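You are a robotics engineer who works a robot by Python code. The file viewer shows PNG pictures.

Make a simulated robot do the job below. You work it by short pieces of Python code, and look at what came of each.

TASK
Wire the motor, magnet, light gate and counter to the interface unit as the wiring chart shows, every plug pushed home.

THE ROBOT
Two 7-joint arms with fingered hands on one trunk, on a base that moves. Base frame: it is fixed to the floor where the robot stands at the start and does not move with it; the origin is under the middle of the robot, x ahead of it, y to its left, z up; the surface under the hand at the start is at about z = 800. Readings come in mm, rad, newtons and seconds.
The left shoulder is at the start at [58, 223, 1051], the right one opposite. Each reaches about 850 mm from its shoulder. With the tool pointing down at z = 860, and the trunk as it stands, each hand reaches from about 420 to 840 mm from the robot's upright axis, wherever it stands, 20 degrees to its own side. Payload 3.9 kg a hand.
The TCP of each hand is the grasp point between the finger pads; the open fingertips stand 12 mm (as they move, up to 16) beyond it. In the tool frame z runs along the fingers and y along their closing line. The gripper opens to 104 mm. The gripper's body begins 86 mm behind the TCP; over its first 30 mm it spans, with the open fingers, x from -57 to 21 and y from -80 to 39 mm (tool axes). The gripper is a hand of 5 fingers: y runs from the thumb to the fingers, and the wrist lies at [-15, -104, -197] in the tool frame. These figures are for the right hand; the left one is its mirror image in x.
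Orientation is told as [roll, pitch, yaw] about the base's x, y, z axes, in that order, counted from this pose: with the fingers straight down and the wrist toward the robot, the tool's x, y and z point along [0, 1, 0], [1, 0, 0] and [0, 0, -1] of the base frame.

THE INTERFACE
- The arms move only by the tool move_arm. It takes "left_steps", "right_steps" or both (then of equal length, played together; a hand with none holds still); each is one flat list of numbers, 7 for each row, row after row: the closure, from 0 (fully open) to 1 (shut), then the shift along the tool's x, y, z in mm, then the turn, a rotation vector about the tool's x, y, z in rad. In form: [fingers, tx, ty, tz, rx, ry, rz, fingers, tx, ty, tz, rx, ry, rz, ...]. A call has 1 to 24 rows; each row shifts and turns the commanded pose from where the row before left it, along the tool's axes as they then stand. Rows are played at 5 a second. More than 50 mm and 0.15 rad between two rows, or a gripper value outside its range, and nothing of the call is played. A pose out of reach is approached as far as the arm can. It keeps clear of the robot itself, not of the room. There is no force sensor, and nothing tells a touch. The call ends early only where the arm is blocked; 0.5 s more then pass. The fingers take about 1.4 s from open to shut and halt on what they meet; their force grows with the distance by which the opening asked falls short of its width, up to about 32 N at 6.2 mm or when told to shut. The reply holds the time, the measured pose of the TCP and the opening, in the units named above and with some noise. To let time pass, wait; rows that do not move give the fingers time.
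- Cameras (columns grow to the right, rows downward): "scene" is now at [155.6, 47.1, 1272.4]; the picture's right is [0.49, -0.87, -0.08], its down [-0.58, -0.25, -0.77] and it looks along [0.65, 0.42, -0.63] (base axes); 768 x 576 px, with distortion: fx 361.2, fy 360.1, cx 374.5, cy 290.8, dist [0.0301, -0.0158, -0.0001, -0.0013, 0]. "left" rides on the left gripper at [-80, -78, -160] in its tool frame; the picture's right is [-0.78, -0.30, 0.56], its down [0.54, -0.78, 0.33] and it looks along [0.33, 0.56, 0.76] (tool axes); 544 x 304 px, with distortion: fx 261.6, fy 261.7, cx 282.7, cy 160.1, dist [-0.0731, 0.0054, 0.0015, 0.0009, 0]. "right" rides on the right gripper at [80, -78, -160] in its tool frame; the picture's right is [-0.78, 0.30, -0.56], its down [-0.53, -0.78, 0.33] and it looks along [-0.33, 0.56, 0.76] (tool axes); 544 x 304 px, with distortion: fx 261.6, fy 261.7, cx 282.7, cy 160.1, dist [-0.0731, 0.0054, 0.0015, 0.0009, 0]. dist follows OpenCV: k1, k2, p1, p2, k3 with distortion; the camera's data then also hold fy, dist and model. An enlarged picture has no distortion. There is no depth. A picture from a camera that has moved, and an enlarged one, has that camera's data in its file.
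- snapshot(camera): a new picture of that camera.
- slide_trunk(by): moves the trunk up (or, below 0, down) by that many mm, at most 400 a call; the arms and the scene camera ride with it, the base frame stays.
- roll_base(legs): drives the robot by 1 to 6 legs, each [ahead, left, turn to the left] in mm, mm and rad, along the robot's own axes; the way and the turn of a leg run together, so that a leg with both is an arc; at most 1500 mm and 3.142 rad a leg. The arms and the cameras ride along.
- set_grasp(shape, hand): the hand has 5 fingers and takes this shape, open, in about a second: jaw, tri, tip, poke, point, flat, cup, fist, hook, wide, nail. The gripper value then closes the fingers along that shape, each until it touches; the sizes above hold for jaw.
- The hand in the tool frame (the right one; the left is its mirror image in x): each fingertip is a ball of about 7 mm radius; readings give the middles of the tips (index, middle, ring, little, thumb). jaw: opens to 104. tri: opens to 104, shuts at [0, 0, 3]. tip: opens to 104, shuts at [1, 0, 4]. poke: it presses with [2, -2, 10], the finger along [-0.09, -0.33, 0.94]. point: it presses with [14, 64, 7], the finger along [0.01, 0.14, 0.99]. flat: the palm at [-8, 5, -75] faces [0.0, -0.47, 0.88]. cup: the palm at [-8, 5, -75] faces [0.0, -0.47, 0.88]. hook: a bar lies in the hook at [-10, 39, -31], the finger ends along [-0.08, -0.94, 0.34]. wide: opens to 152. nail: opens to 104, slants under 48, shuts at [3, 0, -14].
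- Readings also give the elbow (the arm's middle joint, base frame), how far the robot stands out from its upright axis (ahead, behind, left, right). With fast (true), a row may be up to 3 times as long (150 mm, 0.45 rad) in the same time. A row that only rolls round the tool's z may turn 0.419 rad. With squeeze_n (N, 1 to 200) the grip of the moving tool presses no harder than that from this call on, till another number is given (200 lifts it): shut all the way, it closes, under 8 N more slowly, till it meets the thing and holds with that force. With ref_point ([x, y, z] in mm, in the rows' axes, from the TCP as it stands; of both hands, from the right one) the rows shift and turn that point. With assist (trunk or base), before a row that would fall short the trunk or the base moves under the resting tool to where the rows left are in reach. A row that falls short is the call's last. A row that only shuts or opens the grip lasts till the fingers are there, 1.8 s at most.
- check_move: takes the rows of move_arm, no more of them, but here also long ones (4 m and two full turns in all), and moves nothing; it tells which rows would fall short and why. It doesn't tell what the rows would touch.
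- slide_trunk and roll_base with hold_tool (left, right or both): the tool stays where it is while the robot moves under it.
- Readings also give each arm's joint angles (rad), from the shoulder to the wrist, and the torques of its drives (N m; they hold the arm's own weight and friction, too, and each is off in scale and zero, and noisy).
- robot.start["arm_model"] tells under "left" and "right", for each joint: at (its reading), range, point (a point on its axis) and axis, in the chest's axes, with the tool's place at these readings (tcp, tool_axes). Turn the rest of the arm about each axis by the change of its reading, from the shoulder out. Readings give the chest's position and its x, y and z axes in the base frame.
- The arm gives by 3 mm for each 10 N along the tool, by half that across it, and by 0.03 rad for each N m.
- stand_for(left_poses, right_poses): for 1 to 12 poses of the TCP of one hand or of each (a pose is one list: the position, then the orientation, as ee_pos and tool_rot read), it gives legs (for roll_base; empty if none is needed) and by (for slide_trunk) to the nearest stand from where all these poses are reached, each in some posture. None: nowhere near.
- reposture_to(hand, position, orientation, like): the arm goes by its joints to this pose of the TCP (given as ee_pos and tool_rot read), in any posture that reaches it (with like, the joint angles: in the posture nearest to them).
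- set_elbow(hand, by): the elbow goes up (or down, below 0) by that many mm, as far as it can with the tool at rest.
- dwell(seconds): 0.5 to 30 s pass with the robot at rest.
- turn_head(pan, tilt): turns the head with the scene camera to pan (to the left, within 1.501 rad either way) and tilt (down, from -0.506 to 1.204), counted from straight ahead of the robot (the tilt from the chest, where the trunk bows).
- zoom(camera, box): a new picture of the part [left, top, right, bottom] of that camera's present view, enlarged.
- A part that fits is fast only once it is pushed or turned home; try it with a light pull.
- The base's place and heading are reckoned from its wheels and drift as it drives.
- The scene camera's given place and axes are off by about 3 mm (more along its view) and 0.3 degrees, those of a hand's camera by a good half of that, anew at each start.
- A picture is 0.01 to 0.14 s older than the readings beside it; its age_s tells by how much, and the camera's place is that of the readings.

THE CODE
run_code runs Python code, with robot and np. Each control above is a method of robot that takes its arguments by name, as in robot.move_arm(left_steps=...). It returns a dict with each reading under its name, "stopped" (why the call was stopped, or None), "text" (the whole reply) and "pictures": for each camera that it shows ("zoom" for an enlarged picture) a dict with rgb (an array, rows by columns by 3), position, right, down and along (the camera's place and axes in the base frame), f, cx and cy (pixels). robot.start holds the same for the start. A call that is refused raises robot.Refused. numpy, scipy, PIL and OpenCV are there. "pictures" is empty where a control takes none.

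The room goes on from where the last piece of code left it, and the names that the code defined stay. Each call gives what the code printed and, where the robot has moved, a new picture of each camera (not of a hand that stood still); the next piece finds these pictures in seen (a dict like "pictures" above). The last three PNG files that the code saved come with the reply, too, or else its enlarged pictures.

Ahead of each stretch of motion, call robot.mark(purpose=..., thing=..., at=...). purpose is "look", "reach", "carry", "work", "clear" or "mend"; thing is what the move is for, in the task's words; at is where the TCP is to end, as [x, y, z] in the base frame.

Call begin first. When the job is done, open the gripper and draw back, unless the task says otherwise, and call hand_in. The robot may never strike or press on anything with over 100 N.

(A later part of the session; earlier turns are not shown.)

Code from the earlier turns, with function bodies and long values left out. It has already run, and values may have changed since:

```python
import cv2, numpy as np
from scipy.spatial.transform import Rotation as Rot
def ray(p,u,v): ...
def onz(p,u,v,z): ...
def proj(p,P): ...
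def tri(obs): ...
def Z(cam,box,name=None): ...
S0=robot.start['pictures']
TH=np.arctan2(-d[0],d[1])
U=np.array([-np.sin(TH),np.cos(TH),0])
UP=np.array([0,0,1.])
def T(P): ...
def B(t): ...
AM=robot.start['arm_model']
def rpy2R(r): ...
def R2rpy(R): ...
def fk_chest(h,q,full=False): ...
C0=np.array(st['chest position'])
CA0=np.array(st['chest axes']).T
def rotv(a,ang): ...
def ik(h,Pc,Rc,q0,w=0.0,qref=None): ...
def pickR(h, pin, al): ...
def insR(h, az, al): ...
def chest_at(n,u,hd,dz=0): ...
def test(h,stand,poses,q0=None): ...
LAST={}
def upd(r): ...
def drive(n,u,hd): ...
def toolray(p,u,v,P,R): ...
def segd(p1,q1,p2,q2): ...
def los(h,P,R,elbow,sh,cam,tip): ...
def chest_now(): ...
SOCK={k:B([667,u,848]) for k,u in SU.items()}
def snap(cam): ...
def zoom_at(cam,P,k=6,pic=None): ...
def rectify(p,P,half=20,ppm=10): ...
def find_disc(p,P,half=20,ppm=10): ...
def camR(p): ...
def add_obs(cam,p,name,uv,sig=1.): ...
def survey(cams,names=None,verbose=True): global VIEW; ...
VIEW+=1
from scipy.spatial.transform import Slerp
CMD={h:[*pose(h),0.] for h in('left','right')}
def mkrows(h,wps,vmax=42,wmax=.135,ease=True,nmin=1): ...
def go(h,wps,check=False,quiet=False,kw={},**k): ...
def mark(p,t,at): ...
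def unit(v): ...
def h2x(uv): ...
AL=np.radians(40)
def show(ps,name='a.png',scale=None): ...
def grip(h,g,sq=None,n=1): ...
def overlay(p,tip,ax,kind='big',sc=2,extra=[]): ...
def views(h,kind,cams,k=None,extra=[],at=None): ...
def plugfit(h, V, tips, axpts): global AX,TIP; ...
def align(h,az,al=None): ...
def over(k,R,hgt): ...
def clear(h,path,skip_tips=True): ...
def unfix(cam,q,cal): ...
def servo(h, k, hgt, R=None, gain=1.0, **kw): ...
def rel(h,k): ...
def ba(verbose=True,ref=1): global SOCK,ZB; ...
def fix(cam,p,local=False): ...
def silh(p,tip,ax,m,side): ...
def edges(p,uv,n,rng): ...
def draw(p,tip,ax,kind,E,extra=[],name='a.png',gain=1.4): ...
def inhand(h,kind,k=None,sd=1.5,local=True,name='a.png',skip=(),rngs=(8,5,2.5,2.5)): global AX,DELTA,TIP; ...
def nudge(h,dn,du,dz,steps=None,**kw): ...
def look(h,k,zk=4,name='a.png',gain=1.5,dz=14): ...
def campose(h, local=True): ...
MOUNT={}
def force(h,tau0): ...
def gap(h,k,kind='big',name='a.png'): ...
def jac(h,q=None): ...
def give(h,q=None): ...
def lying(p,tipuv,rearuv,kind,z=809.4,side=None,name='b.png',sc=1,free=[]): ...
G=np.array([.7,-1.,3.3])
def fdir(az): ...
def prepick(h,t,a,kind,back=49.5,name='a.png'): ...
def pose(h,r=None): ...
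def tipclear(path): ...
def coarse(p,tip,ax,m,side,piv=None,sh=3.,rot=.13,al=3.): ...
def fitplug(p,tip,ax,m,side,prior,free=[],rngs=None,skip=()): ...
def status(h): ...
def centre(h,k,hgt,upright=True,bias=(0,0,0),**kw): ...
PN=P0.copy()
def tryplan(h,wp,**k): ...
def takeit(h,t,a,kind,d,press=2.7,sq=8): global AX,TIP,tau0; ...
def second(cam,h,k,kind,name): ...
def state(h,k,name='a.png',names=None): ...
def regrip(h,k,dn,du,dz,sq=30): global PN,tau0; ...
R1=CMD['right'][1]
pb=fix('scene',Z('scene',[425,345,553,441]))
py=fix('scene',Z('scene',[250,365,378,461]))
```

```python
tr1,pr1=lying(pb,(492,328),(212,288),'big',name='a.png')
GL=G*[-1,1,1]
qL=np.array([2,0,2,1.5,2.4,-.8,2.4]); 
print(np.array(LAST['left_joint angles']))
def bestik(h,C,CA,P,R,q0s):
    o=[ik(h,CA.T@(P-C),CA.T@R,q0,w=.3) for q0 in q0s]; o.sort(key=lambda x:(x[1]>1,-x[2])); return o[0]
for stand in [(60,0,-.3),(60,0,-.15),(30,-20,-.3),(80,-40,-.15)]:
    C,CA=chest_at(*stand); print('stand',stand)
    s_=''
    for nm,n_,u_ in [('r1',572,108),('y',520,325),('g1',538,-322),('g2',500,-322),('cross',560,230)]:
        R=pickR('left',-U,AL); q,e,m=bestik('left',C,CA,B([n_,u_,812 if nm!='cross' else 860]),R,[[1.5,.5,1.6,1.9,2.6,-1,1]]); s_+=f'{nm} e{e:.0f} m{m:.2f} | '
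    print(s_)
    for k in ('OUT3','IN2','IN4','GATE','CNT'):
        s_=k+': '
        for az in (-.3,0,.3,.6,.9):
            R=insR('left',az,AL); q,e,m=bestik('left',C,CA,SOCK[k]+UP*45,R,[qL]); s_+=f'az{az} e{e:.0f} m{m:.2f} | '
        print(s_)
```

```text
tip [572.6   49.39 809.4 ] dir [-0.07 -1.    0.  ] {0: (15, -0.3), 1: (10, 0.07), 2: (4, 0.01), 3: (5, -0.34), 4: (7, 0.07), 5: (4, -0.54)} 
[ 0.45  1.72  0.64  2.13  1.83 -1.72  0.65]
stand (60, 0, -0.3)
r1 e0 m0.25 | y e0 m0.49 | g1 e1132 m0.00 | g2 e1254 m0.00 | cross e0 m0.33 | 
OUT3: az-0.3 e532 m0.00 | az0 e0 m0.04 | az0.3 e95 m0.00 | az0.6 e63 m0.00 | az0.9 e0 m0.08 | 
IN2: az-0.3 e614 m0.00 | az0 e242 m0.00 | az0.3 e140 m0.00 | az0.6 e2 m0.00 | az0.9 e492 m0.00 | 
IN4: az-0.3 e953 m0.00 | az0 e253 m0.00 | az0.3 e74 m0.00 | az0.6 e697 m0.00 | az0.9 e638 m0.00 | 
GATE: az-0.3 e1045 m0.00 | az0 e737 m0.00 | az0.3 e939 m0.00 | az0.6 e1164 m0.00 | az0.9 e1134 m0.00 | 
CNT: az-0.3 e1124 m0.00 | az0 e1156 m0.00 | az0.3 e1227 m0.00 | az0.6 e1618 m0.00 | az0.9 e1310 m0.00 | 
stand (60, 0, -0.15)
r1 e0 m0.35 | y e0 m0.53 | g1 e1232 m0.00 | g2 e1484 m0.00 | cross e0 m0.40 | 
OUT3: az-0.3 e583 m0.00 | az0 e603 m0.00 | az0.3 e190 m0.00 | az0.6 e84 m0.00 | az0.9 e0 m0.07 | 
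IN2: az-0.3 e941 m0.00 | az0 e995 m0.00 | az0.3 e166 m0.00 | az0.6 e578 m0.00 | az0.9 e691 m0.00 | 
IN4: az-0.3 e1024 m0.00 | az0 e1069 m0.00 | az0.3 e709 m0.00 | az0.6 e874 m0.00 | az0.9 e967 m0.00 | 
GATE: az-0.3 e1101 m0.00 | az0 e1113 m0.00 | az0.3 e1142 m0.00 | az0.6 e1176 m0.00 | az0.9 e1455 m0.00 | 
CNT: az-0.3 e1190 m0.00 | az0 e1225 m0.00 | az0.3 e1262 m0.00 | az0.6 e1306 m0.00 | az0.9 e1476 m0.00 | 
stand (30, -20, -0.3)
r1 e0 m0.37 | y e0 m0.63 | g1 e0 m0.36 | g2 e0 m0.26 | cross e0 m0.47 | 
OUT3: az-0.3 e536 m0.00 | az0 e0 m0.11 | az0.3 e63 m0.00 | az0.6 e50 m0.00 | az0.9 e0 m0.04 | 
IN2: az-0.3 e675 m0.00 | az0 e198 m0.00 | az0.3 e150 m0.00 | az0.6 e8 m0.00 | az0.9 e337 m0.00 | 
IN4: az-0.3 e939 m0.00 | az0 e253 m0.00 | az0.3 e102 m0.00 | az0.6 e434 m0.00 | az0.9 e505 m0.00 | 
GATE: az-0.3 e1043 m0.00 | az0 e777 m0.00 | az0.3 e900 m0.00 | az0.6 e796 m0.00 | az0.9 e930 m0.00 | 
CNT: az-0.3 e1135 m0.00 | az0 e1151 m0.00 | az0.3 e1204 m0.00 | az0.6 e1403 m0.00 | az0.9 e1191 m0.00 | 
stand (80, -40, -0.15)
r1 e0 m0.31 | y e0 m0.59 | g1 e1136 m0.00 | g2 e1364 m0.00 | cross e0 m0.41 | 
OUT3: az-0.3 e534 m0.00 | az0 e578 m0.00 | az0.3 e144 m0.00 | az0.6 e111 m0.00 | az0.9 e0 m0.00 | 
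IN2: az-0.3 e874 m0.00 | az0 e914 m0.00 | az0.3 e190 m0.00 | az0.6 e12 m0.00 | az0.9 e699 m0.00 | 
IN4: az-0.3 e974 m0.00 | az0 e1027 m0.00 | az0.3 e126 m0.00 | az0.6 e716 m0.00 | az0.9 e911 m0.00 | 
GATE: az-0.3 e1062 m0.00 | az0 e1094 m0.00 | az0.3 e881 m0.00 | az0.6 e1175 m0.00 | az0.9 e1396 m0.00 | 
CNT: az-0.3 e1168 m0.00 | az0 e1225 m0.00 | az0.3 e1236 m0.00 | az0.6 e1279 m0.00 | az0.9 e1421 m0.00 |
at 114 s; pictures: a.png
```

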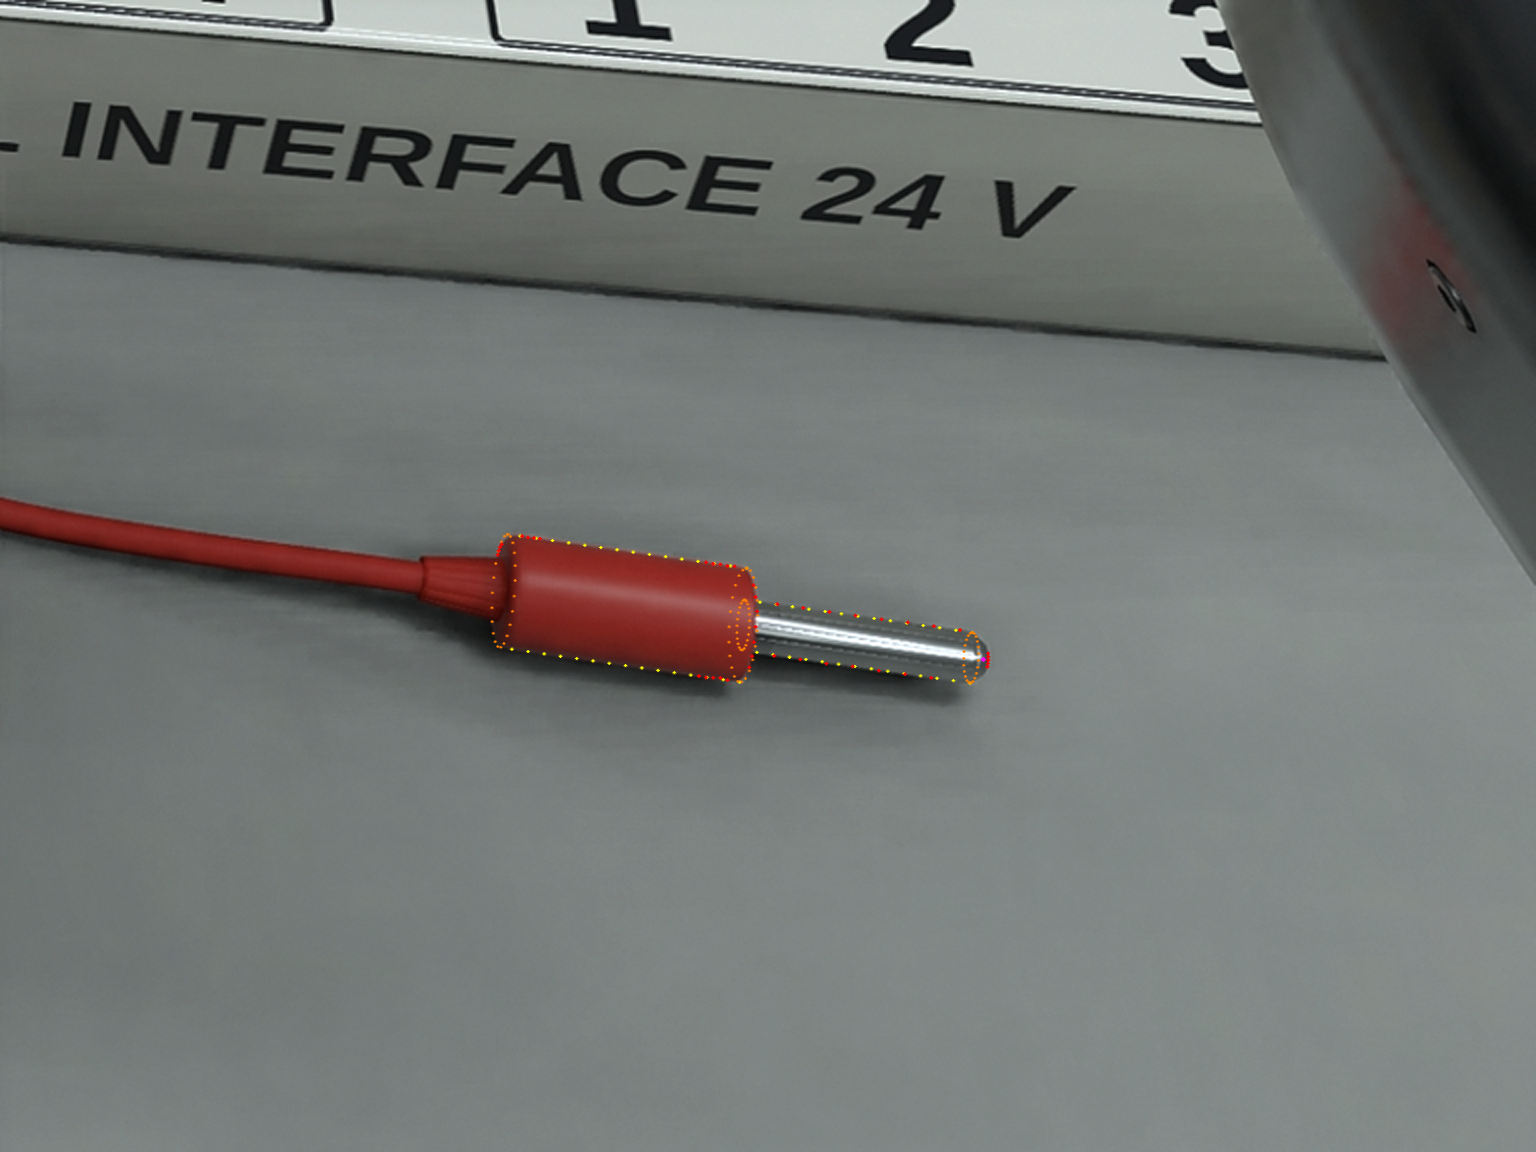

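```python
qr=np.array([1.5,.12,-1.58,1.54,-2.63,1.03,-1.02]); Pr,Rr=fk_chest('right',qr); M=np.diag([1,-1,1.])
import itertools
res_=[]
for sg in itertools.product([1,-1],repeat=7):
    Pl,Rl=fk_chest('left',qr*sg); res_.append((np.linalg.norm(Pl-M@Pr)+100*np.linalg.norm(Rl-M@Rr@np.diag([-1,1,1])),sg))
res_.sort(); print(res_[:3])
print(AM['left']['range'],AM['right']['range'])
print(chest_at(60,0,-.3),C0,CA0,TH, type(U))
```

```text
[(np.float64(3.802101182932326), (1, 1, 1, 1, 1, 1, 1)), (np.float64(198.21879652278233), (1, -1, 1, 1, 1, 1, 1)), (np.float64(221.3080675511604), (1, 1, -1, -1, 1, -1, -1))]
[[-1.15192, 2.96706], [-0.40143, 2.56563], [-2.56563, 2.56563], [0.03491, 2.51327], [-2.86234, 2.86234], [-2.00713, 2.00713], [-3.00197, 3.00197]] [[-1.15192, 2.96706], [-0.40143, 2.56563], [-2.56563, 2.56563], [0.03491, 2.51327], [-2.86234, 2.86234], [-2.00713, 2.00713], [-3.00197, 3.00197]]
(array([  76.08,   26.83, 1057.2 ]), array([[ 0.98, -0.1 ,  0.17],
       [ 0.1 ,  0.99,  0.02],
       [-0.17, -0.  ,  0.99]])) [  18.4    1.7 1057.2] [[ 0.99  0.    0.17]
 [-0.    1.    0.  ]
 [-0.17 -0.    0.99]] 0.4021118030938861 <class 'numpy.ndarray'>
at 114 s; pictures: none, as the robot has not moved
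```

```python
qLp=[1.5,.5,-1.55,1.9,.5,-1.,2.1]; qL=[2.1,.4,-2.1,1.8,.5,-.4,.4]
for stand in [(60,0,-.3),(40,20,-.3),(70,-20,-.15)]:
    C,CA=chest_at(*stand); print('stand',stand)
    s_=''
    for nm,n_,u_ in [('r1',576,97),('y',520,325),('g1',538,-322),('g2',500,-322),('cross',560,230)]:
        R=pickR('left',-U,AL); q,e,m=bestik('left',C,CA,B([n_,u_,812 if nm!='cross' else 860]),R,[qLp]); s_+=f'{nm} e{e:.0f} m{m:.2f} | '
    print(s_)
    for k in ('OUT3','IN2','IN4','GATE','CNT'):
        s_=k+': '
        for az in (-.3,0,.3,.6,.9):
            R=insR('left',az,AL); q,e,m=bestik('left',C,CA,SOCK[k]+UP*45,R,[qL]); s_+=f'az{az} e{e:.0f} m{m:.2f} | '
        print(s_)
```

```text
stand (60, 0, -0.3)
r1 e0 m0.26 | y e0 m0.45 | g1 e0 m0.48 | g2 e0 m0.45 | cross e0 m0.33 | 
OUT3: az-0.3 e0 m0.62 | az0 e0 m0.44 | az0.3 e0 m0.31 | az0.6 e0 m0.26 | az0.9 e0 m0.30 | 
IN2: az-0.3 e93 m0.00 | az0 e0 m0.39 | az0.3 e0 m0.33 | az0.6 e0 m0.36 | az0.9 e0 m0.39 | 
IN4: az-0.3 e0 m0.30 | az0 e0 m0.45 | az0.3 e0 m0.43 | az0.6 e0 m0.51 | az0.9 e0 m0.39 | 
GATE: az-0.3 e0 m0.76 | az0 e0 m0.72 | az0.3 e0 m0.76 | az0.6 e0 m0.56 | az0.9 e0 m0.40 | 
CNT: az-0.3 e0 m0.53 | az0 e0 m0.43 | az0.3 e0 m0.27 | az0.6 e0 m0.07 | az0.9 e113 m0.00 | 
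stand (40, 20, -0.3)
r1 e0 m0.32 | y e0 m0.47 | g1 e0 m0.43 | g2 e0 m0.41 | cross e0 m0.36 | 
OUT3: az-0.3 e0 m0.68 | az0 e0 m0.50 | az0.3 e0 m0.38 | az0.6 e0 m0.34 | az0.9 e0 m0.39 | 
IN2: az-0.3 e34 m0.00 | az0 e0 m0.48 | az0.3 e0 m0.42 | az0.6 e0 m0.46 | az0.9 e0 m0.42 | 
IN4: az-0.3 e0 m0.17 | az0 e0 m0.55 | az0.3 e0 m0.54 | az0.6 e0 m0.60 | az0.9 e0 m0.42 | 
GATE: az-0.3 e0 m0.70 | az0 e0 m0.84 | az0.3 e0 m0.70 | az0.6 e0 m0.54 | az0.9 e0 m0.37 | 
CNT: az-0.3 e0 m0.06 | az0 e0 m0.35 | az0.3 e0 m0.19 | az0.6 e61 m0.00 | az0.9 e342 m0.00 | 
stand (70, -20, -0.15)
r1 e0 m0.33 | y e0 m0.55 | g1 e0 m0.36 | g2 e0 m0.35 | cross e0 m0.40 | 
OUT3: az-0.3 e0 m0.71 | az0 e440 m0.00 | az0.3 e0 m0.39 | az0.6 e0 m0.34 | az0.9 e0 m0.37 | 
IN2: az-0.3 e0 m0.07 | az0 e0 m0.47 | az0.3 e0 m0.40 | az0.6 e0 m0.43 | az0.9 e0 m0.45 | 
IN4: az-0.3 e0 m0.17 | az0 e0 m0.52 | az0.3 e0 m0.50 | az0.6 e0 m0.56 | az0.9 e0 m0.43 | 
GATE: az-0.3 e0 m0.63 | az0 e0 m0.76 | az0.3 e0 m0.63 | az0.6 e0 m0.46 | az0.9 e0 m0.29 | 
CNT: az-0.3 e0 m0.38 | az0 e0 m0.28 | az0.3 e0 m0.13 | az0.6 e72 m0.00 | az0.9 e317 m0.00 |
at 114 s; pictures: none, as the robot has not moved
```

```python
P0,R0_,_=CMD['right']
mark('clear','red lead, first plug',B([540,470,1000]))
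r=go('right',[(P0-UP*3,R0_,.78)],quiet=True); r=grip('right',.78)
P0=CMD['right'][0]
Rpark_loc=rpy2R([0,0,.8]); Rpark1=rotv(UP,LAST['robot x, y, heading'][2])@Rpark_loc
sl=Slerp([0,1],Rot.from_matrix([R0_,Rpark1]))
wp=[(P0-fdir(.25)*50+UP*10,R0_,.76),(B([570,510,935]),sl(.15).as_matrix(),.76),(B([545,440,1010]),sl(.4).as_matrix(),.76)]
if tryplan('right',wp,vmax=36,wmax=.13):
    r=go('right',wp,vmax=36,wmax=.13)
```

```text
8 rows (26.7, 0, 0, (635, 733, 510, 610, 0, 848.6)) 
right tcp [ 544.17  439.36 1012.2 ] off cmd [-0.83 -0.64  2.2 ] rot off [0. 5. 4.] w 24.0 q [ 2.33  0.28 -1.79  1.85 -1.78  0.87 -2.75] elbow [ 497.   28. 1231.]
at 118 s; pictures: scene, right
```

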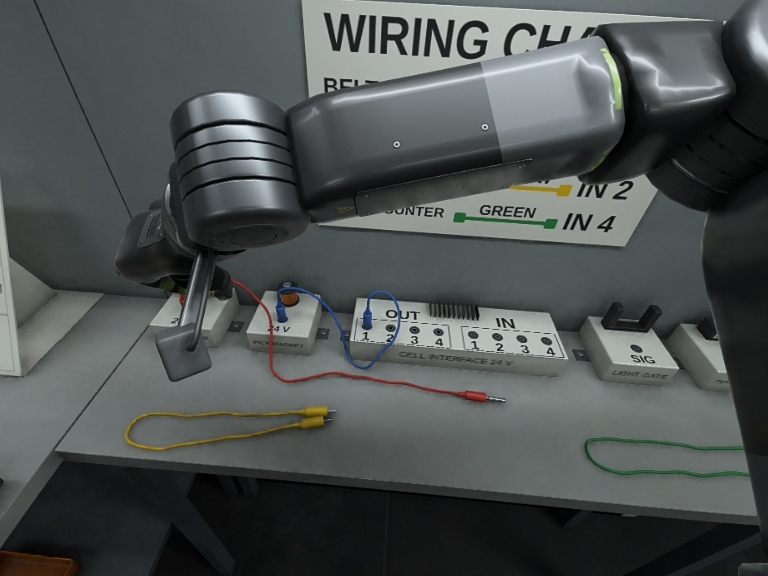

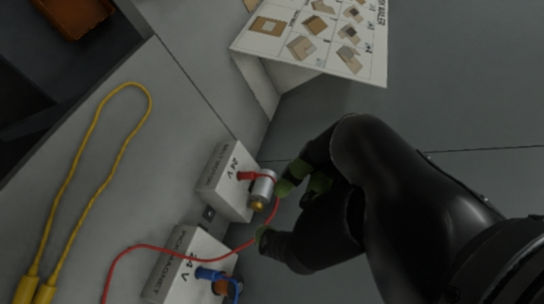

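```python
leg=drive(55,0,-.27); print(leg)
mark('reach','red lead, second plug',B([472,270,1104]))
r=upd(robot.roll_base(legs=[leg])); print(r['robot x, y, heading'],T([*r['robot x, y, heading'][:2],0]))
r=upd(robot.turn_head(pan=0.27,tilt=0.6))
r=upd(robot.set_grasp(shape='tip',hand='left'))
STAND=2
for h in ('left','right'):
    P,R=pose(h); CMD[h]=[P,R,CMD[h][2]]; print(h,T(P),T(pose(h,r)[0]))
survey(['scene','left','right'],verbose=True); ba()
```

```text
[-48.57950855667311, -213.6929350126156, -0.5788881969061139]
[50.4, 28.5, 0.137] [57.53  6.5   0.  ]
left [ 473.53  271.49 1104.3 ] [ 473.98  273.85 1104.5 ]
right [ 554.45  -49.1  1013.99] [ 554.57  -46.66 1012.1 ]
scene MAG [667.21 400.48 848.6 ] 8.56 68 0.18
scene OUT1 [666.65 262.8  848.6 ] 8.55 68 0.29
scene OUT2 [666.29 224.4  848.6 ] 8.47 77 0.12
scene OUT3 [666.23 186.02 848.6 ] 8.49 90 0.07
scene OUT4 [666.13 147.6  848.6 ] 8.48 90 0.05
scene IN1 [665.93  92.37 848.6 ] 8.5 90 0.05
scene IN2 [665.74  53.86 848.6 ] 8.49 90 0.05
scene IN3 [665.59  15.37 848.6 ] 8.46 90 0.07
scene IN4 [665.41 -23.19 848.6 ] 8.54 83 0.03
scene GATE [ 664.82 -161.92  848.6 ] 8.53 90 0.05
scene CNT [ 664.22 -315.85  848.6 ] 8.54 90 0.04
left OUT1 [668.31 267.96 848.6 ] 8.72 66 0.17
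left OUT2 [668.07 228.65 848.6 ] 8.56 72 0.04
left OUT3 [667.69 189.41 848.6 ] 8.57 90 0.04
left OUT4 [667.47 150.21 848.6 ] 8.56 90 0.04
left IN1 [666.98  93.99 848.6 ] 8.58 90 0.03
left IN2 [666.73  54.64 848.6 ] 8.56 90 0.04
left IN3 [666.43  15.66 848.6 ] 8.52 90 0.06
left IN4 [666.12 -23.55 848.6 ] 8.61 90 0.03
right OUT2 [666.42 225.73 848.6 ] 8.46 70 0.06
right OUT3 [666.22 187.02 848.6 ] 8.47 90 0.05
right OUT4 [666.03 148.26 848.6 ] 8.48 90 0.04
right IN1 [665.59  92.58 848.6 ] 8.49 90 0.04
right IN2 [665.35  53.94 848.6 ] 8.48 90 0.04
right IN3 [665.17  15.26 848.6 ] 8.45 90 0.07
right IN4 [664.89 -23.48 848.6 ] 8.53 90 0.03
right GATE [ 663.98 -162.74  848.6 ] 8.49 90 0.03
scene [ 0.74 -1.08 -6.71 -2.01 -3.13  1.85] sd [0.52 1.06 0.64 1.76 0.74 0.59]
right [ 1.64 -0.54 -2.56 -0.51 -0.13  0.05] sd [0.33 0.23 0.55 0.75 0.61 0.66]
left [ 1.03  0.44  2.34 -0.29  1.95  0.8 ] sd [0.96 0.9  0.76 1.66 1.84 1.05]
row [665.15   9.19 848.61] [0.36 0.7  0.43] u [ 560.01  405.17  265.23  226.28  187.28  148.3    92.36   53.38   14.5   -24.49 -164.55 -319.42]
(25, 'right') 1 off [ 1.92 -0.23  0.2   0.46  1.81 -0.07] maxres 0.02
(26, 'right') 1 off [-0.59  0.08 -0.1  -0.16 -0.96  0.09] maxres 0.01
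(29, 'left') 8 off [-0.19 -0.12  0.04  0.54 -0.67 -1.2 ] maxres 0.07
(29, 'right') 8 off [-0.47 -0.48  0.55  0.37 -1.03  0.39] maxres 0.07
(29, 'scene') 11 off [ 0.21  0.02 -0.19 -0.06  0.18  0.15] maxres 0.1
at 122 s; pictures: scene, right, left, 540_zoom.png, 541_zoom.png, 542_zoom.png
```

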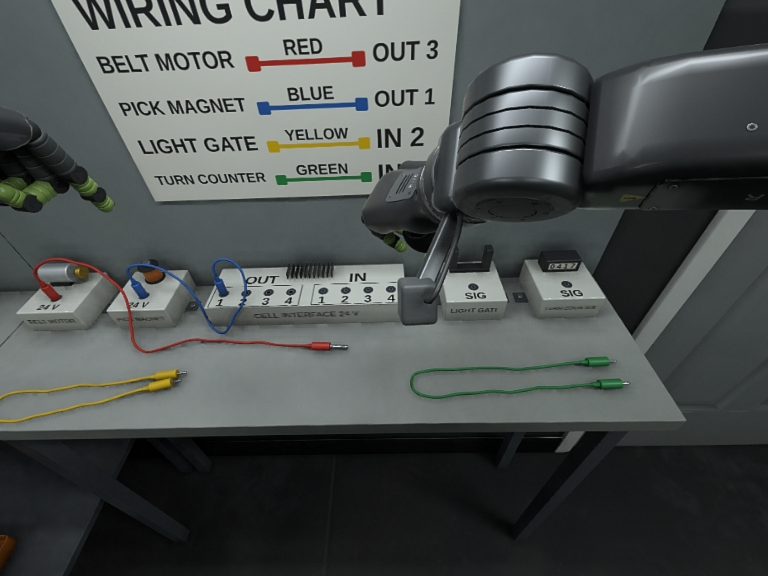

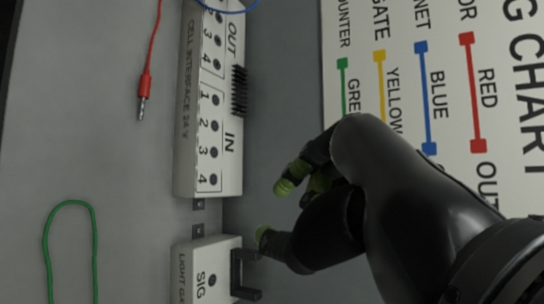

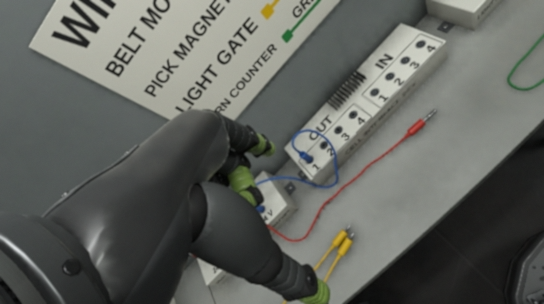

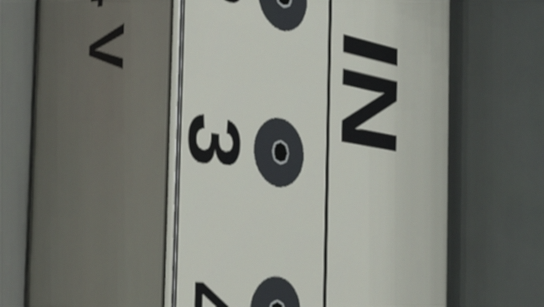

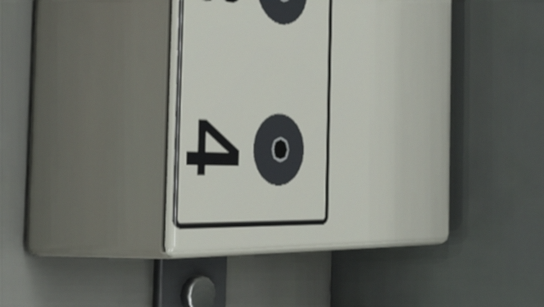

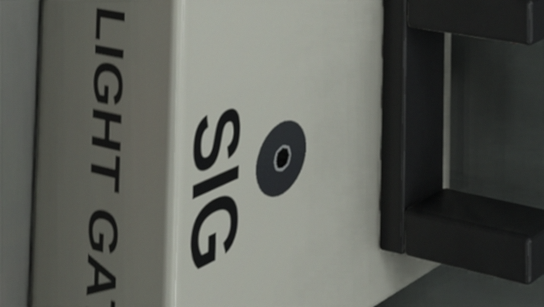

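```python
pb=fix('scene',zoom_at('scene',tr1-pr1*35),True)
tr1,pr1=lying(pb,(*proj(pb,tr1),),(*proj(pb,tr1-pr1*69),),'big',name='a.png')
hd=LAST['robot x, y, heading'][2]; Rb=rotv(UP,hd); O=np.array([*LAST['robot x, y, heading'][:2],0])
Ppark=O+Rb@np.array([390,-340,1020]); Rpark=Rb@rpy2R([0,0,.8]); print(T(Ppark))
sl=Slerp([0,1],Rot.from_matrix([CMD['right'][1],Rpark]))
wpr=[(B([500,-260,1020]),sl(.6).as_matrix(),.76),(Ppark,Rpark,.76)]
cen=tr1-pr1*48; Rp=pickR('left',pr1,AL); tgt=cen-Rp@GL
sl=Slerp([0,1],Rot.from_matrix([CMD['left'][1],Rp]))
wpl=[(B([550,170,940]),sl(.7).as_matrix(),.7),(tgt+UP*45,Rp,.77),(tgt+UP*8,Rp,.77)]
n=max(len(mkrows('right',wpr,vmax=40)[0]),len(mkrows('left',wpl,vmax=32)[0]))
rr,pr_=mkrows('right',wpr,vmax=40,nmin=n); rl,pl_=mkrows('left',wpl,vmax=32,nmin=n); print(n,len(rr),len(rl),clear('right',pr_),clear('left',pl_[:-2]))
print(robot.check_move(right_steps=[float(x) for x in rr.ravel()],left_steps=[float(x) for x in rl.ravel()])['text'][:500])
```

```text
tip [573.8   51.73 809.4 ] dir [-0.07 -1.   -0.  ] {0: (16, -0.34), 1: (10, -0.1), 2: (4, -0.04), 3: (5, -0.25), 4: (6, -0.09)} 
[ 344.88 -423.94 1020.  ]
13 13 13 (156.7, 0, 7, (740, 800, -900, 2000, 0, 2000)) (28.0, 10, 7, (630, 733, -60, 305, 0, 848.6))
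right hand would fall short: row 6, 7, 8, 9, 10, 11, 12 (row 6: joint 7 at its end (1 is at the shoulder); short by 19.0 mm and 0.035 rad; another posture of the arm reaches the last pose; with assist the robot looks for a place from which the rows are in reach)
left fingertips at the last pose, as now bent (base frame): [[548.0, 337.0, 819.0], [478.0, 352.0, 848.0], [469.0, 366.0, 843.0], [463.0, 378.0, 840.0], [437.0, 300.0, 820.0]]
right fingertips at the last pose, as now bent (base frame):
at 122 s; pictures: scene, a.png
```

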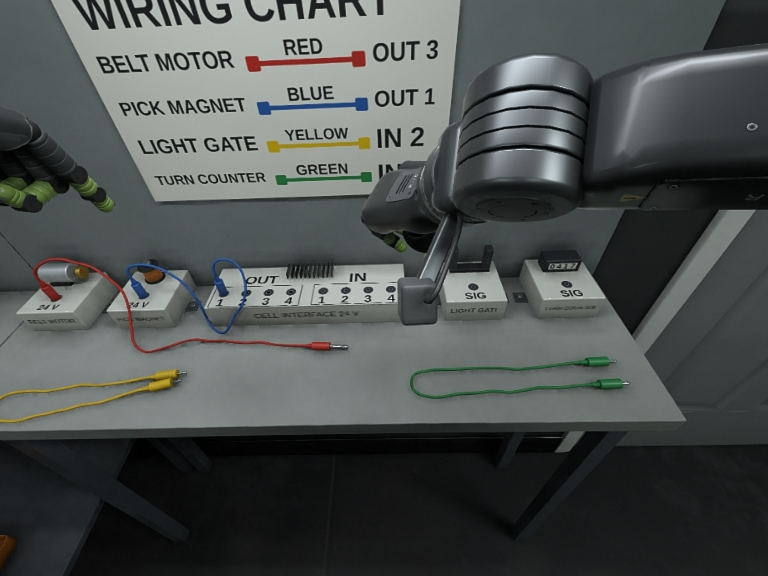

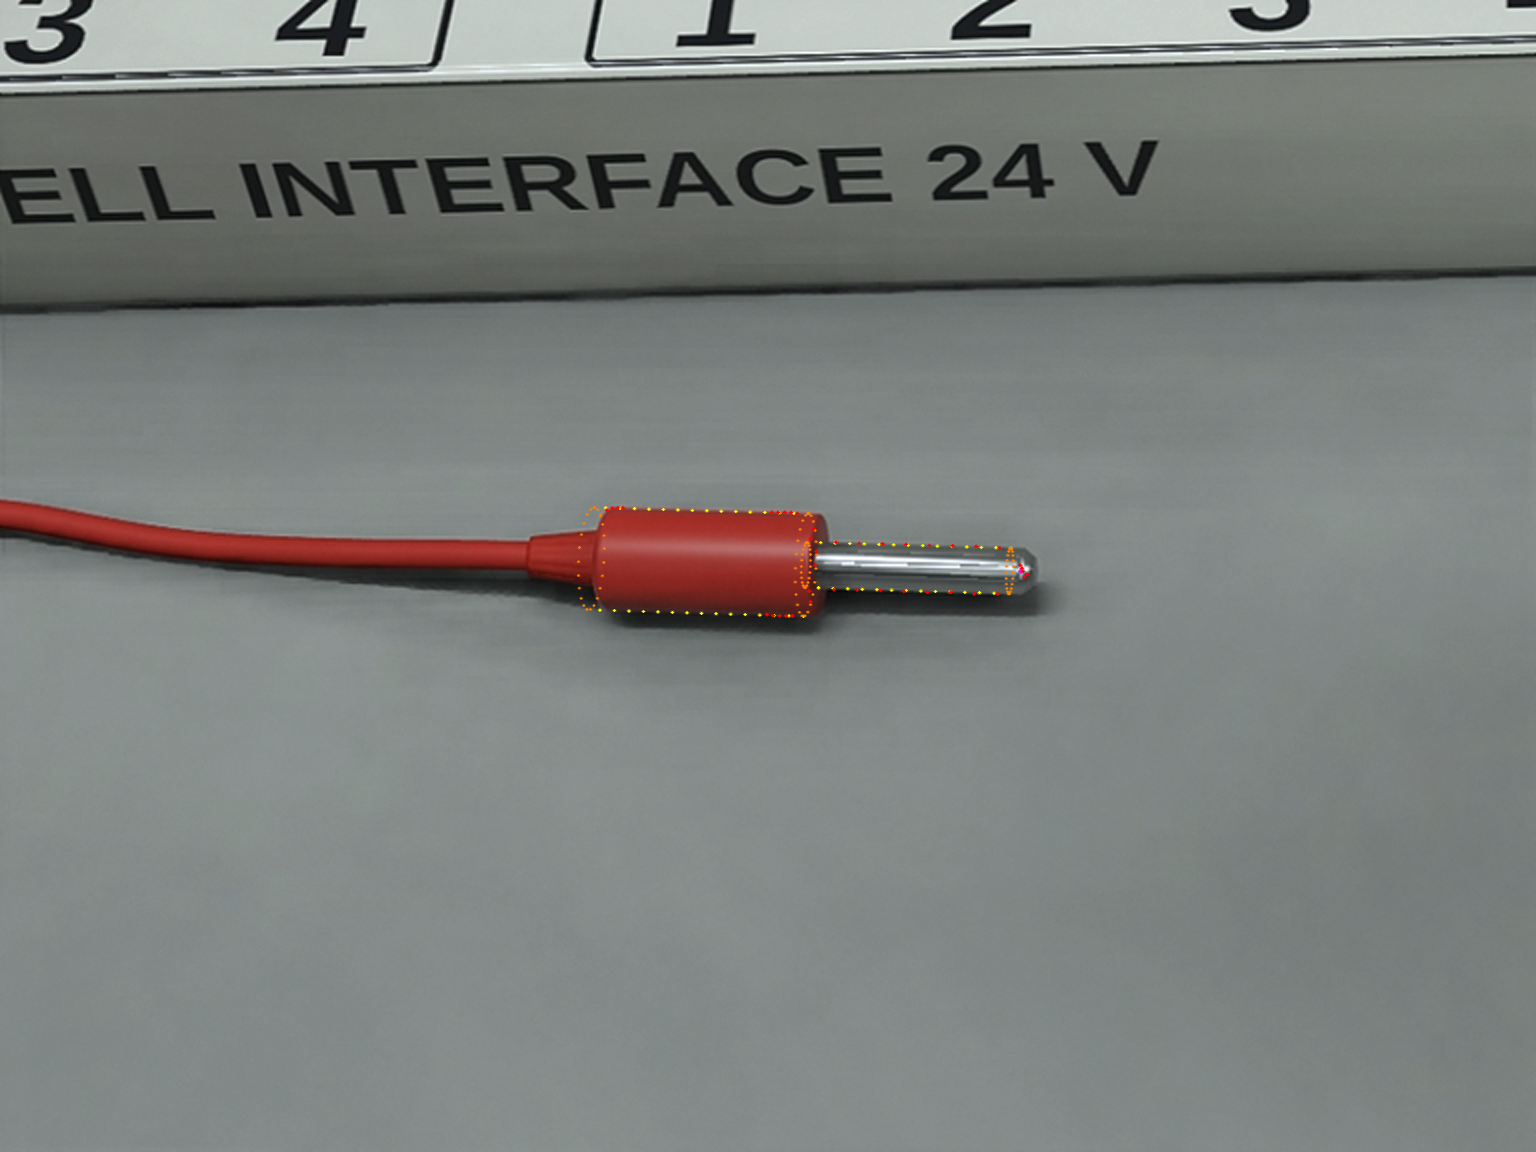

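```python
C,CA=chest_now(); q0=np.array(LAST['right_joint angles'])
def camat(h,P,R):
    t,Rm=MOUNT[h]; p=dict(S0[h]); p['position']=P+R@t; p['right'],p['down'],p['along']=(R@Rm).T; return p
for pos in [(400,-480,980),(430,-500,960)]:
  for yaw in (-.2,0,.3):
    for al_ in (.5,.7,.9):
        R=pickR('right',rotv(UP,yaw)@U,al_); q,e,m=ik('right',CA.T@(B(pos)-C),CA.T@R,q0,w=.3); p=camat('right',B(pos),R)
        print(pos,yaw,al_,f'e{e:.0f} m{m:.2f}',q,[tuple(proj(p,SOCK[k]).astype(int).tolist()) for k in ('OUT3','IN2','GATE','CNT')])
```

```text
(400, -480, 980) -0.2 0.5 e0 m0.21 [ 1.87  1.57 -1.41  1.83 -1.21  1.11 -2.79] [(-55, 51), (0, 56), (107, 70), (193, 82)]
(400, -480, 980) -0.2 0.7 e0 m0.11 [ 1.83  1.59 -1.45  1.76 -0.98  1.04 -2.89] [(4, 106), (48, 105), (136, 103), (212, 103)]
(400, -480, 980) -0.2 0.9 e6 m0.00 [ 1.81  1.61 -1.53  1.69 -0.73  0.99 -3.  ] [(57, 147), (92, 142), (165, 131), (231, 121)]
(400, -480, 980) 0 0.5 e16 m0.00 [ 1.78  1.5  -1.33  1.71 -1.07  1.2  -3.  ] [(15, 17), (61, 29), (152, 54), (229, 77)]
(400, -480, 980) 0 0.7 e40 m0.00 [ 1.61  1.5  -1.22  1.61 -0.86  1.2  -3.  ] [(59, 70), (97, 74), (175, 84), (244, 94)]
(400, -480, 980) 0 0.9 e59 m0.00 [ 1.34  1.49 -1.02  1.52 -0.68  1.21 -3.  ] [(101, 110), (132, 110), (198, 109), (261, 108)]
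(400, -480, 980) 0.3 0.5 e76 m0.00 [ 1.06  1.17 -0.31  1.51 -1.23  1.66 -3.  ] [(112, -10), (146, 6), (217, 43), (280, 78)]
(400, -480, 980) 0.3 0.7 e50 m0.00 [ 0.99  1.01 -0.09  1.38 -1.27  1.84 -3.  ] [(138, 32), (168, 43), (232, 65), (294, 87)]
(400, -480, 980) 0.3 0.9 e31 m0.00 [ 0.98  0.95 -0.05  1.26 -1.2   1.89 -3.  ] [(165, 68), (191, 72), (249, 83), (308, 95)]
(430, -500, 960) -0.2 0.5 e0 m0.14 [ 1.79  1.49 -1.41  1.71 -1.2   1.06 -2.87] [(-85, 51), (-28, 57), (82, 70), (173, 83)]
(430, -500, 960) -0.2 0.7 e0 m0.02 [ 1.71  1.5  -1.39  1.62 -0.96  1.01 -2.98] [(-18, 109), (25, 108), (114, 106), (193, 106)]
(430, -500, 960) -0.2 0.9 e32 m0.00 [ 1.47  1.51 -1.24  1.54 -0.71  0.99 -3.  ] [(38, 152), (73, 146), (146, 136), (213, 126)]
(430, -500, 960) 0 0.5 e37 m0.00 [ 1.52  1.4  -1.09  1.57 -1.11  1.21 -3.  ] [(-9, 14), (37, 26), (130, 51), (209, 74)]
(430, -500, 960) 0 0.7 e43 m0.00 [ 1.16  1.35 -0.71  1.46 -1.    1.29 -3.  ] [(39, 70), (76, 74), (154, 84), (225, 94)]
(430, -500, 960) 0 0.9 e23 m0.00 [ 0.87  1.19 -0.28  1.36 -1.04  1.44 -3.  ] [(84, 113), (114, 112), (179, 111), (242, 111)]
(430, -500, 960) 0.3 0.5 e104 m0.00 [ 1.1   1.03 -0.27  1.35 -1.39  1.75 -3.  ] [(93, -17), (127, 0), (197, 37), (262, 72)]
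(430, -500, 960) 0.3 0.7 e90 m0.00 [ 1.09  0.91 -0.13  1.19 -1.41  1.89 -3.  ] [(121, 29), (150, 39), (213, 62), (274, 84)]
(430, -500, 960) 0.3 0.9 e74 m0.00 [ 1.1   0.85 -0.07  1.05 -1.36  1.96 -3.  ] [(150, 67), (174, 72), (230, 83), (288, 94)]
at 122 s; pictures: none, as the robot has not moved
```

```python
Ppark=B([400,-470,975]); Rpark=pickR('right',rotv(UP,-.22)@U,.68)
sl=Slerp([0,1],Rot.from_matrix([CMD['right'][1],Rpark]))
wpr=[(B([520,-200,1005]),sl(.8).as_matrix(),.76),(B([470,-350,990]),Rpark,.76),(Ppark,Rpark,.76)]
tr1=tr1+pr1*2; cen=tr1-pr1*48; tgt=cen-Rp@GL
sl=Slerp([0,1],Rot.from_matrix([CMD['left'][1],Rp]))
wpl=[(B([550,170,940]),sl(.7).as_matrix(),.7),(tgt+UP*45,Rp,.77),(tgt+UP*8,Rp,.77)]
n=max(len(mkrows('right',wpr,vmax=42)[0]),len(mkrows('left',wpl,vmax=32)[0]))
rr,pr_=mkrows('right',wpr,vmax=42,nmin=n); rl,pl_=mkrows('left',wpl,vmax=32,nmin=n); print(n,len(rr),len(rl),clear('right',pr_),clear('left',pl_[:-2]))
kw=dict(right_steps=[float(x) for x in rr.ravel()],left_steps=[float(x) for x in rl.ravel()])
t=robot.check_move(**kw)['text']; print(t[:300])
if 'every row is in reach' in t:
    mark('reach','red lead, second plug',tgt)
    r=upd(robot.move_arm(**kw)); CMD['right']=list(pr_[-1]); CMD['left']=list(pl_[-1]); status('left'); status('right')
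    survey(['left','right'],verbose=False); ba()
    tr1,pr1,d=prepick('left',tr1,pr1,'big',back=48); print(LAST['left_fingertips'])
```

```text
18 18 18 (150.2, 2, 7, (740, 800, -900, 2000, 0, 2000)) (21.3, 15, 7, (630, 733, -60, 305, 0, 848.6))
every row is in reach
left fingertips at the last pose, as now bent (base frame): [[548.0, 335.0, 819.0], [479.0, 350.0, 848.0], [470.0, 364.0, 843.0], [463.0, 376.0, 840.0], [438.0, 298.0, 820.0]]
right fingertips at the last pose, as now bent (base frame): [[572.0, -269.0, 971.0], [556.0, -312.0, 
left tcp [576.26  99.57 819.59] off cmd [-1.97 -0.62  0.11] rot off [-1.  0.  1.] w 25.0 q [ 0.34  1.13 -0.28  2.18  1.   -0.85  1.17] elbow [291. 478. 916.]
right tcp [ 397.74 -469.39  972.27] off cmd [-2.26  0.61 -2.73] rot off [ 3. -1.  1.] w 24.0 q [ 2.01  1.62 -1.63  1.83 -1.04  1.01 -2.83] elbow [ -28. -545. 1053.]
scene [ 0.91 -1.27 -6.39 -2.45 -3.48  1.96] sd [0.47 1.06 0.57 1.74 0.65 0.54]
right [ 1.57 -0.55 -2.42 -0.53 -0.4   0.05] sd [0.3  0.22 0.5  0.71 0.57 0.61]
left [ 1.47 -0.11  2.28 -1.13  1.13  1.11] sd [0.54 0.6  0.58 1.33 0.91 0.88]
row [665.24   9.22 848.43] [0.33 0.64 0.4 ] u [ 560.1   405.25  265.32  226.37  187.37  148.41   92.49   53.51   14.64  -24.33 -164.3  -319.03]
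(29, 'left') 8 off [-0.21 -0.05  0.05  0.37 -0.56 -1.25] maxres 0.08
(29, 'right') 8 off [-0.51 -0.45  0.71  0.47 -1.04  0.54] maxres 0.08
(29, 'scene') 11 off [ 0.22  0.05 -0.09 -0.12  0.2   0.16] maxres 0.1
(30, 'left') 8 off [ 0.09 -0.17 -0.02  0.22 -0.09  0.28] maxres 0.03
(30, 'right') 7 off [-0.11  0.05 -0.34  0.04 -1.54 -0.79] maxres 0.06
plug tip [574.27  50.82 809.01] dir [-0.07 -1.    0.  ] {0: (15, -0.2), 1: (10, 0.12), 2: (4, 0.12), 3: (5, -0.0), 4: (7, 0.22), 5: (4, 0.66)}
grasp point - pinch [ 2.7   1.71 -8.59]
[[0.6, 18.7, 4.0], [8.8, -4.3, -46.9], [25.6, -7.2, -54.8], [37.1, -8.7, -61.7], [-0.5, -19.5, 2.7]]
at 127 s; pictures: scene, right, left, a.png
```

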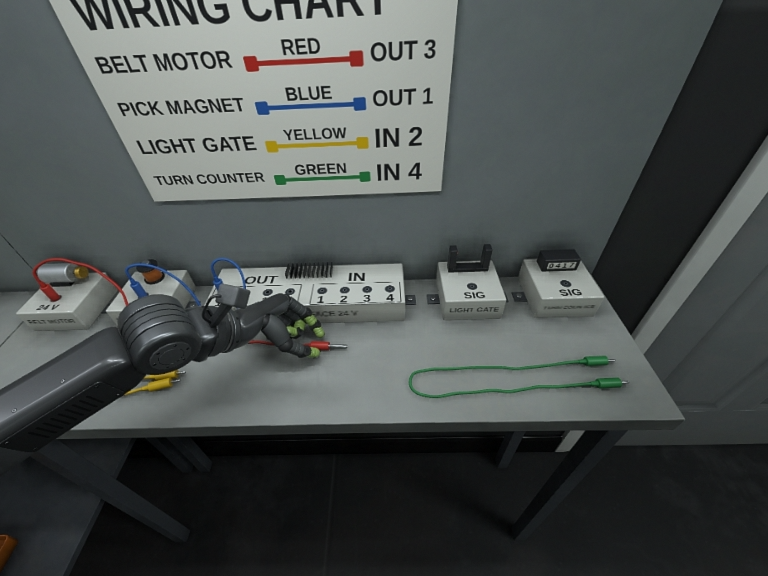

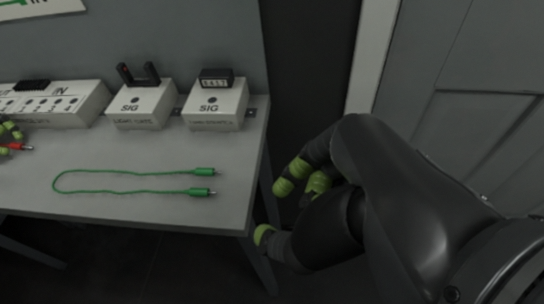

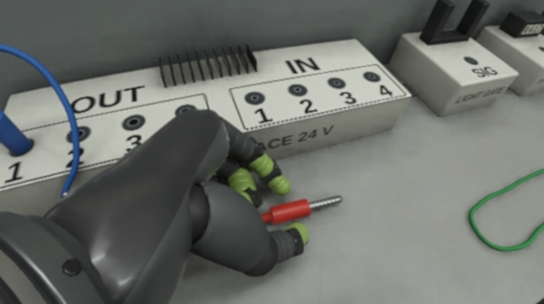

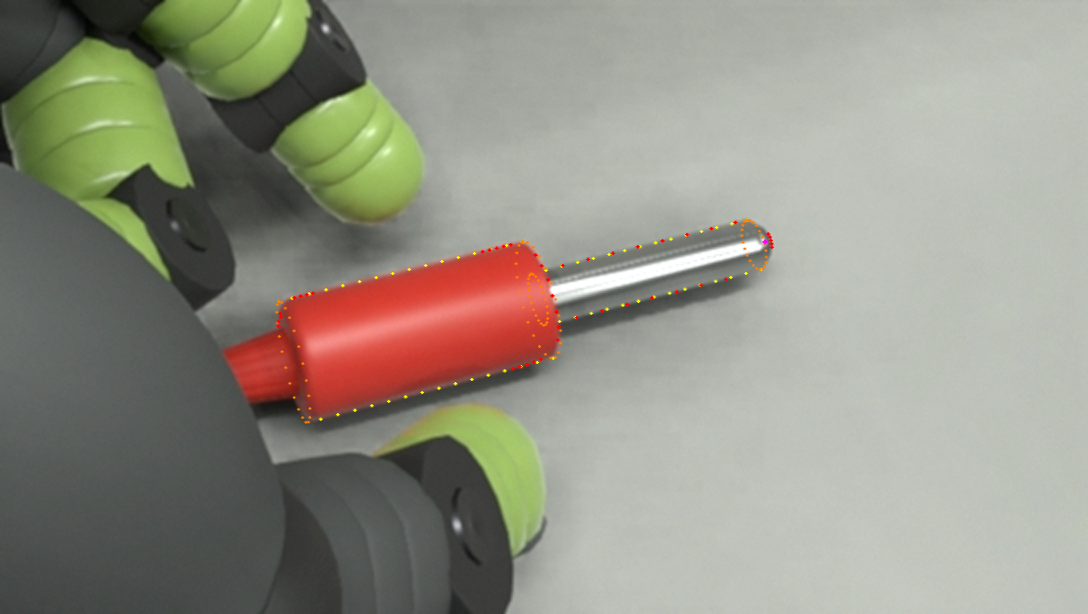

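```python
takeit('left',tr1,pr1,'big',d,press=1.5)
def liftcheck(h,kind,dn=0,du=0):
    P0,R1,_=CMD[h]
    go(h,[(P0+UP*3.5,R1,1.),(P0+B([dn,du,24]),R1,1.)],vmax=5,ease=False); print(LAST[h+'_fingertips'])
    inhand(h,kind,sd=3)
```

```text
pinch [579.31 101.15 808.6 ] F [ 0.18 -0.17 -2.47]
left tcp [580.28 104.   811.07] off cmd [-0.38  2.27  1.68] rot off [-2. -0.  3.] w 8.6 q [ 0.33  1.13 -0.28  2.16  1.   -0.83  1.14] elbow [292. 473. 912.]
[[-0.9, 11.4, 4.8], [8.8, -4.3, -46.9], [25.6, -7.2, -54.8], [37.1, -8.7, -61.7], [-1.2, -14.6, 2.5]]
TIP [-37.43  -2.87  35.76] slant 40.0 side -0.8 tip to pinch 48.5 axis off pinch [ 0.77 -0.63  0.9 ] {0: (15, -0.15), 1: (10, 0.27), 2: (4, -0.24), 3: (5, -0.09), 4: (7, 0.12), 5: (4, -0.01)}
at 129 s; pictures: scene, left, b.png
```

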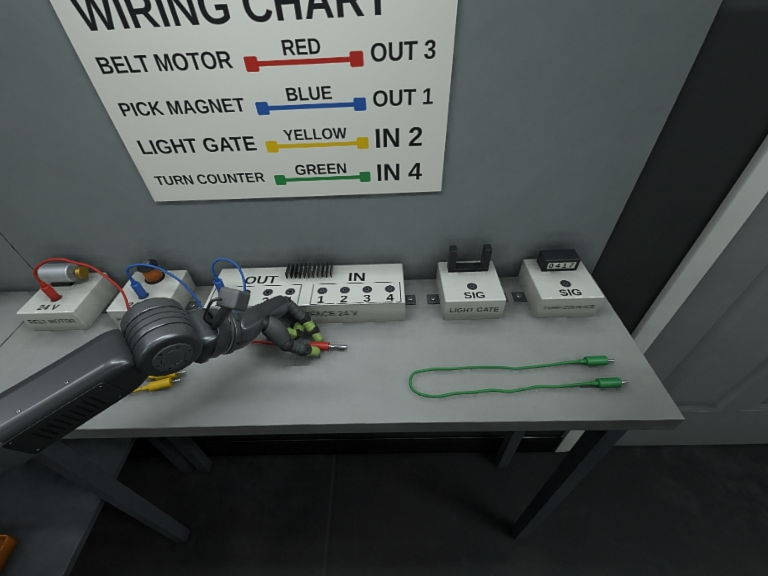

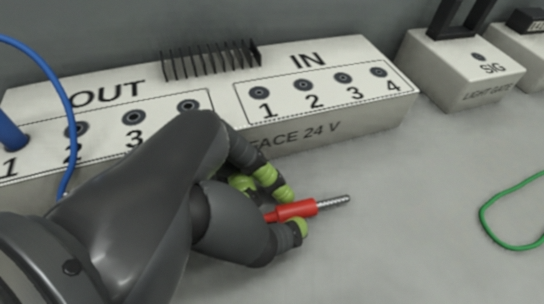

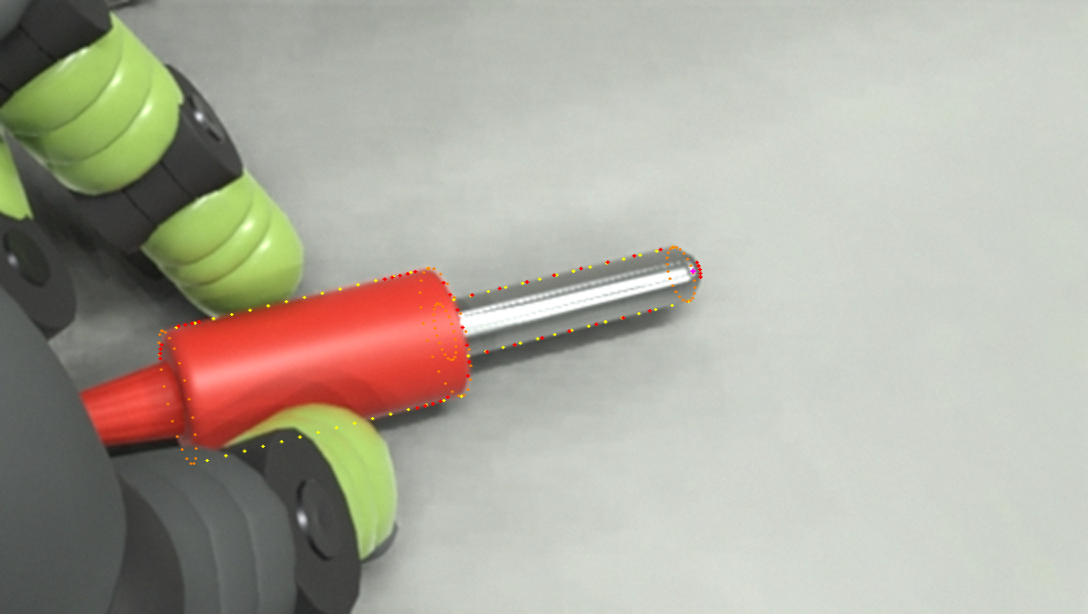

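```python
Ri=align('left',.4); Pt=over('OUT3',Ri,10)
P0,R1,_=CMD['left']; sl=Slerp([0,1],Rot.from_matrix([R1,Ri]))
wp=[(P0+UP*4,R1,1.),(P0+B([0,2,30]),R1,1.),(B([590,125,885]),sl(.3).as_matrix(),1.),(B([625,160,922]),sl(.75).as_matrix(),1.),(Pt+UP*9,Ri,1.),(Pt,Ri,1.)]
mark('carry','red lead, second plug to OUT 3',Pt)
r=go('left',[(P0+UP*3,R1,1.),(P0+UP*10,R1,1.)],vmax=3.5,ease=False,quiet=True); wp=wp[1:]
ok=tryplan('left',wp,vmax=20,wmax=.13); print(tipclear(mkrows('left',wp,vmax=20,wmax=.13)[1][2:-3]),LAST['left_fingertips'])
if ok and LAST['left_grip_width']>3:
    r=go('left',wp,vmax=20,wmax=.13); print(LAST['left_fingertips'])
    survey(['left'],['OUT2','OUT3','OUT4','IN1','IN2','IN3','IN4','GATE'],verbose=False); survey0=VIEW; ba()
    inhand('left','big','OUT3',sd=2); second('scene','left','OUT3','big','c.png')
```

```text
17 rows (17.3, 0, 7, (630, 733, -60, 305, 0, 848.6)) 
(21.7, 11, (630, 733, -60, 305, 0, 848.6)) [[-2.1, 9.8, 3.8], [9.9, -3.4, -54.1], [23.6, -7.2, -61.7], [35.8, -7.3, -66.7], [0.0, -12.8, 3.3]]
left tcp [664.6  185.61 912.62] off cmd [ 0.31 -0.2   2.42] rot off [-0.  3.  0.] w 9.2 q [ 0.89  1.25 -0.61  2.2   0.76 -1.02 -0.28] elbow [333. 478. 979.]
[[-2.1, 9.8, 3.8], [9.9, -3.4, -54.1], [24.8, -6.0, -61.4], [35.6, -6.9, -67.3], [-2.4, -15.1, 2.7]]
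scene [ 0.73 -1.25 -6.24 -2.45 -3.43  1.95] sd [0.41 1.06 0.51 1.74 0.64 0.53]
right [ 1.48 -0.6  -2.22 -0.52 -0.44  0.05] sd [0.26 0.21 0.42 0.7  0.56 0.6 ]
left [ 1.22  0.14  2.51 -0.48  1.07  1.51] sd [0.36 0.43 0.48 1.01 0.82 0.78]
row [665.37   9.21 848.27] [0.29 0.63 0.3 ] u [ 560.3   405.42  265.48  226.52  187.51  148.54   92.61   53.63   14.75  -24.23 -164.23 -319.  ]
(29, 'right') 8 off [-0.5  -0.54  0.74  0.57 -0.99  0.52] maxres 0.08
(29, 'scene') 11 off [ 0.19  0.05 -0.07 -0.13  0.15  0.12] maxres 0.1
(30, 'left') 8 off [ 0.09 -0.22 -0.04  0.33 -0.24  0.06] maxres 0.03
(30, 'right') 7 off [-0.09  0.06 -0.35  0.02 -1.49 -0.84] maxres 0.06
(31, 'left') 6 off [-0.15 -0.05 -0.05  0.88 -0.3   0.64] maxres 0.03
TIP [-39.9   -1.18  33.28] slant 35.9 side 1.6 tip to pinch 48.1 axis off pinch [1.33 0.15 1.84] {0: (16, -0.58), 1: (10, 1.09), 2: (4, 0.17), 3: (5, 0.0), 4: (7, -0.05), 5: (4, -0.28)}
tip-socket (local) [-2.6  -3.55 12.54] lean [-3.08 -3.72] delta [-0.02 -0.24  0.18]
at 134 s; pictures: scene, left, a.png, c.png
```

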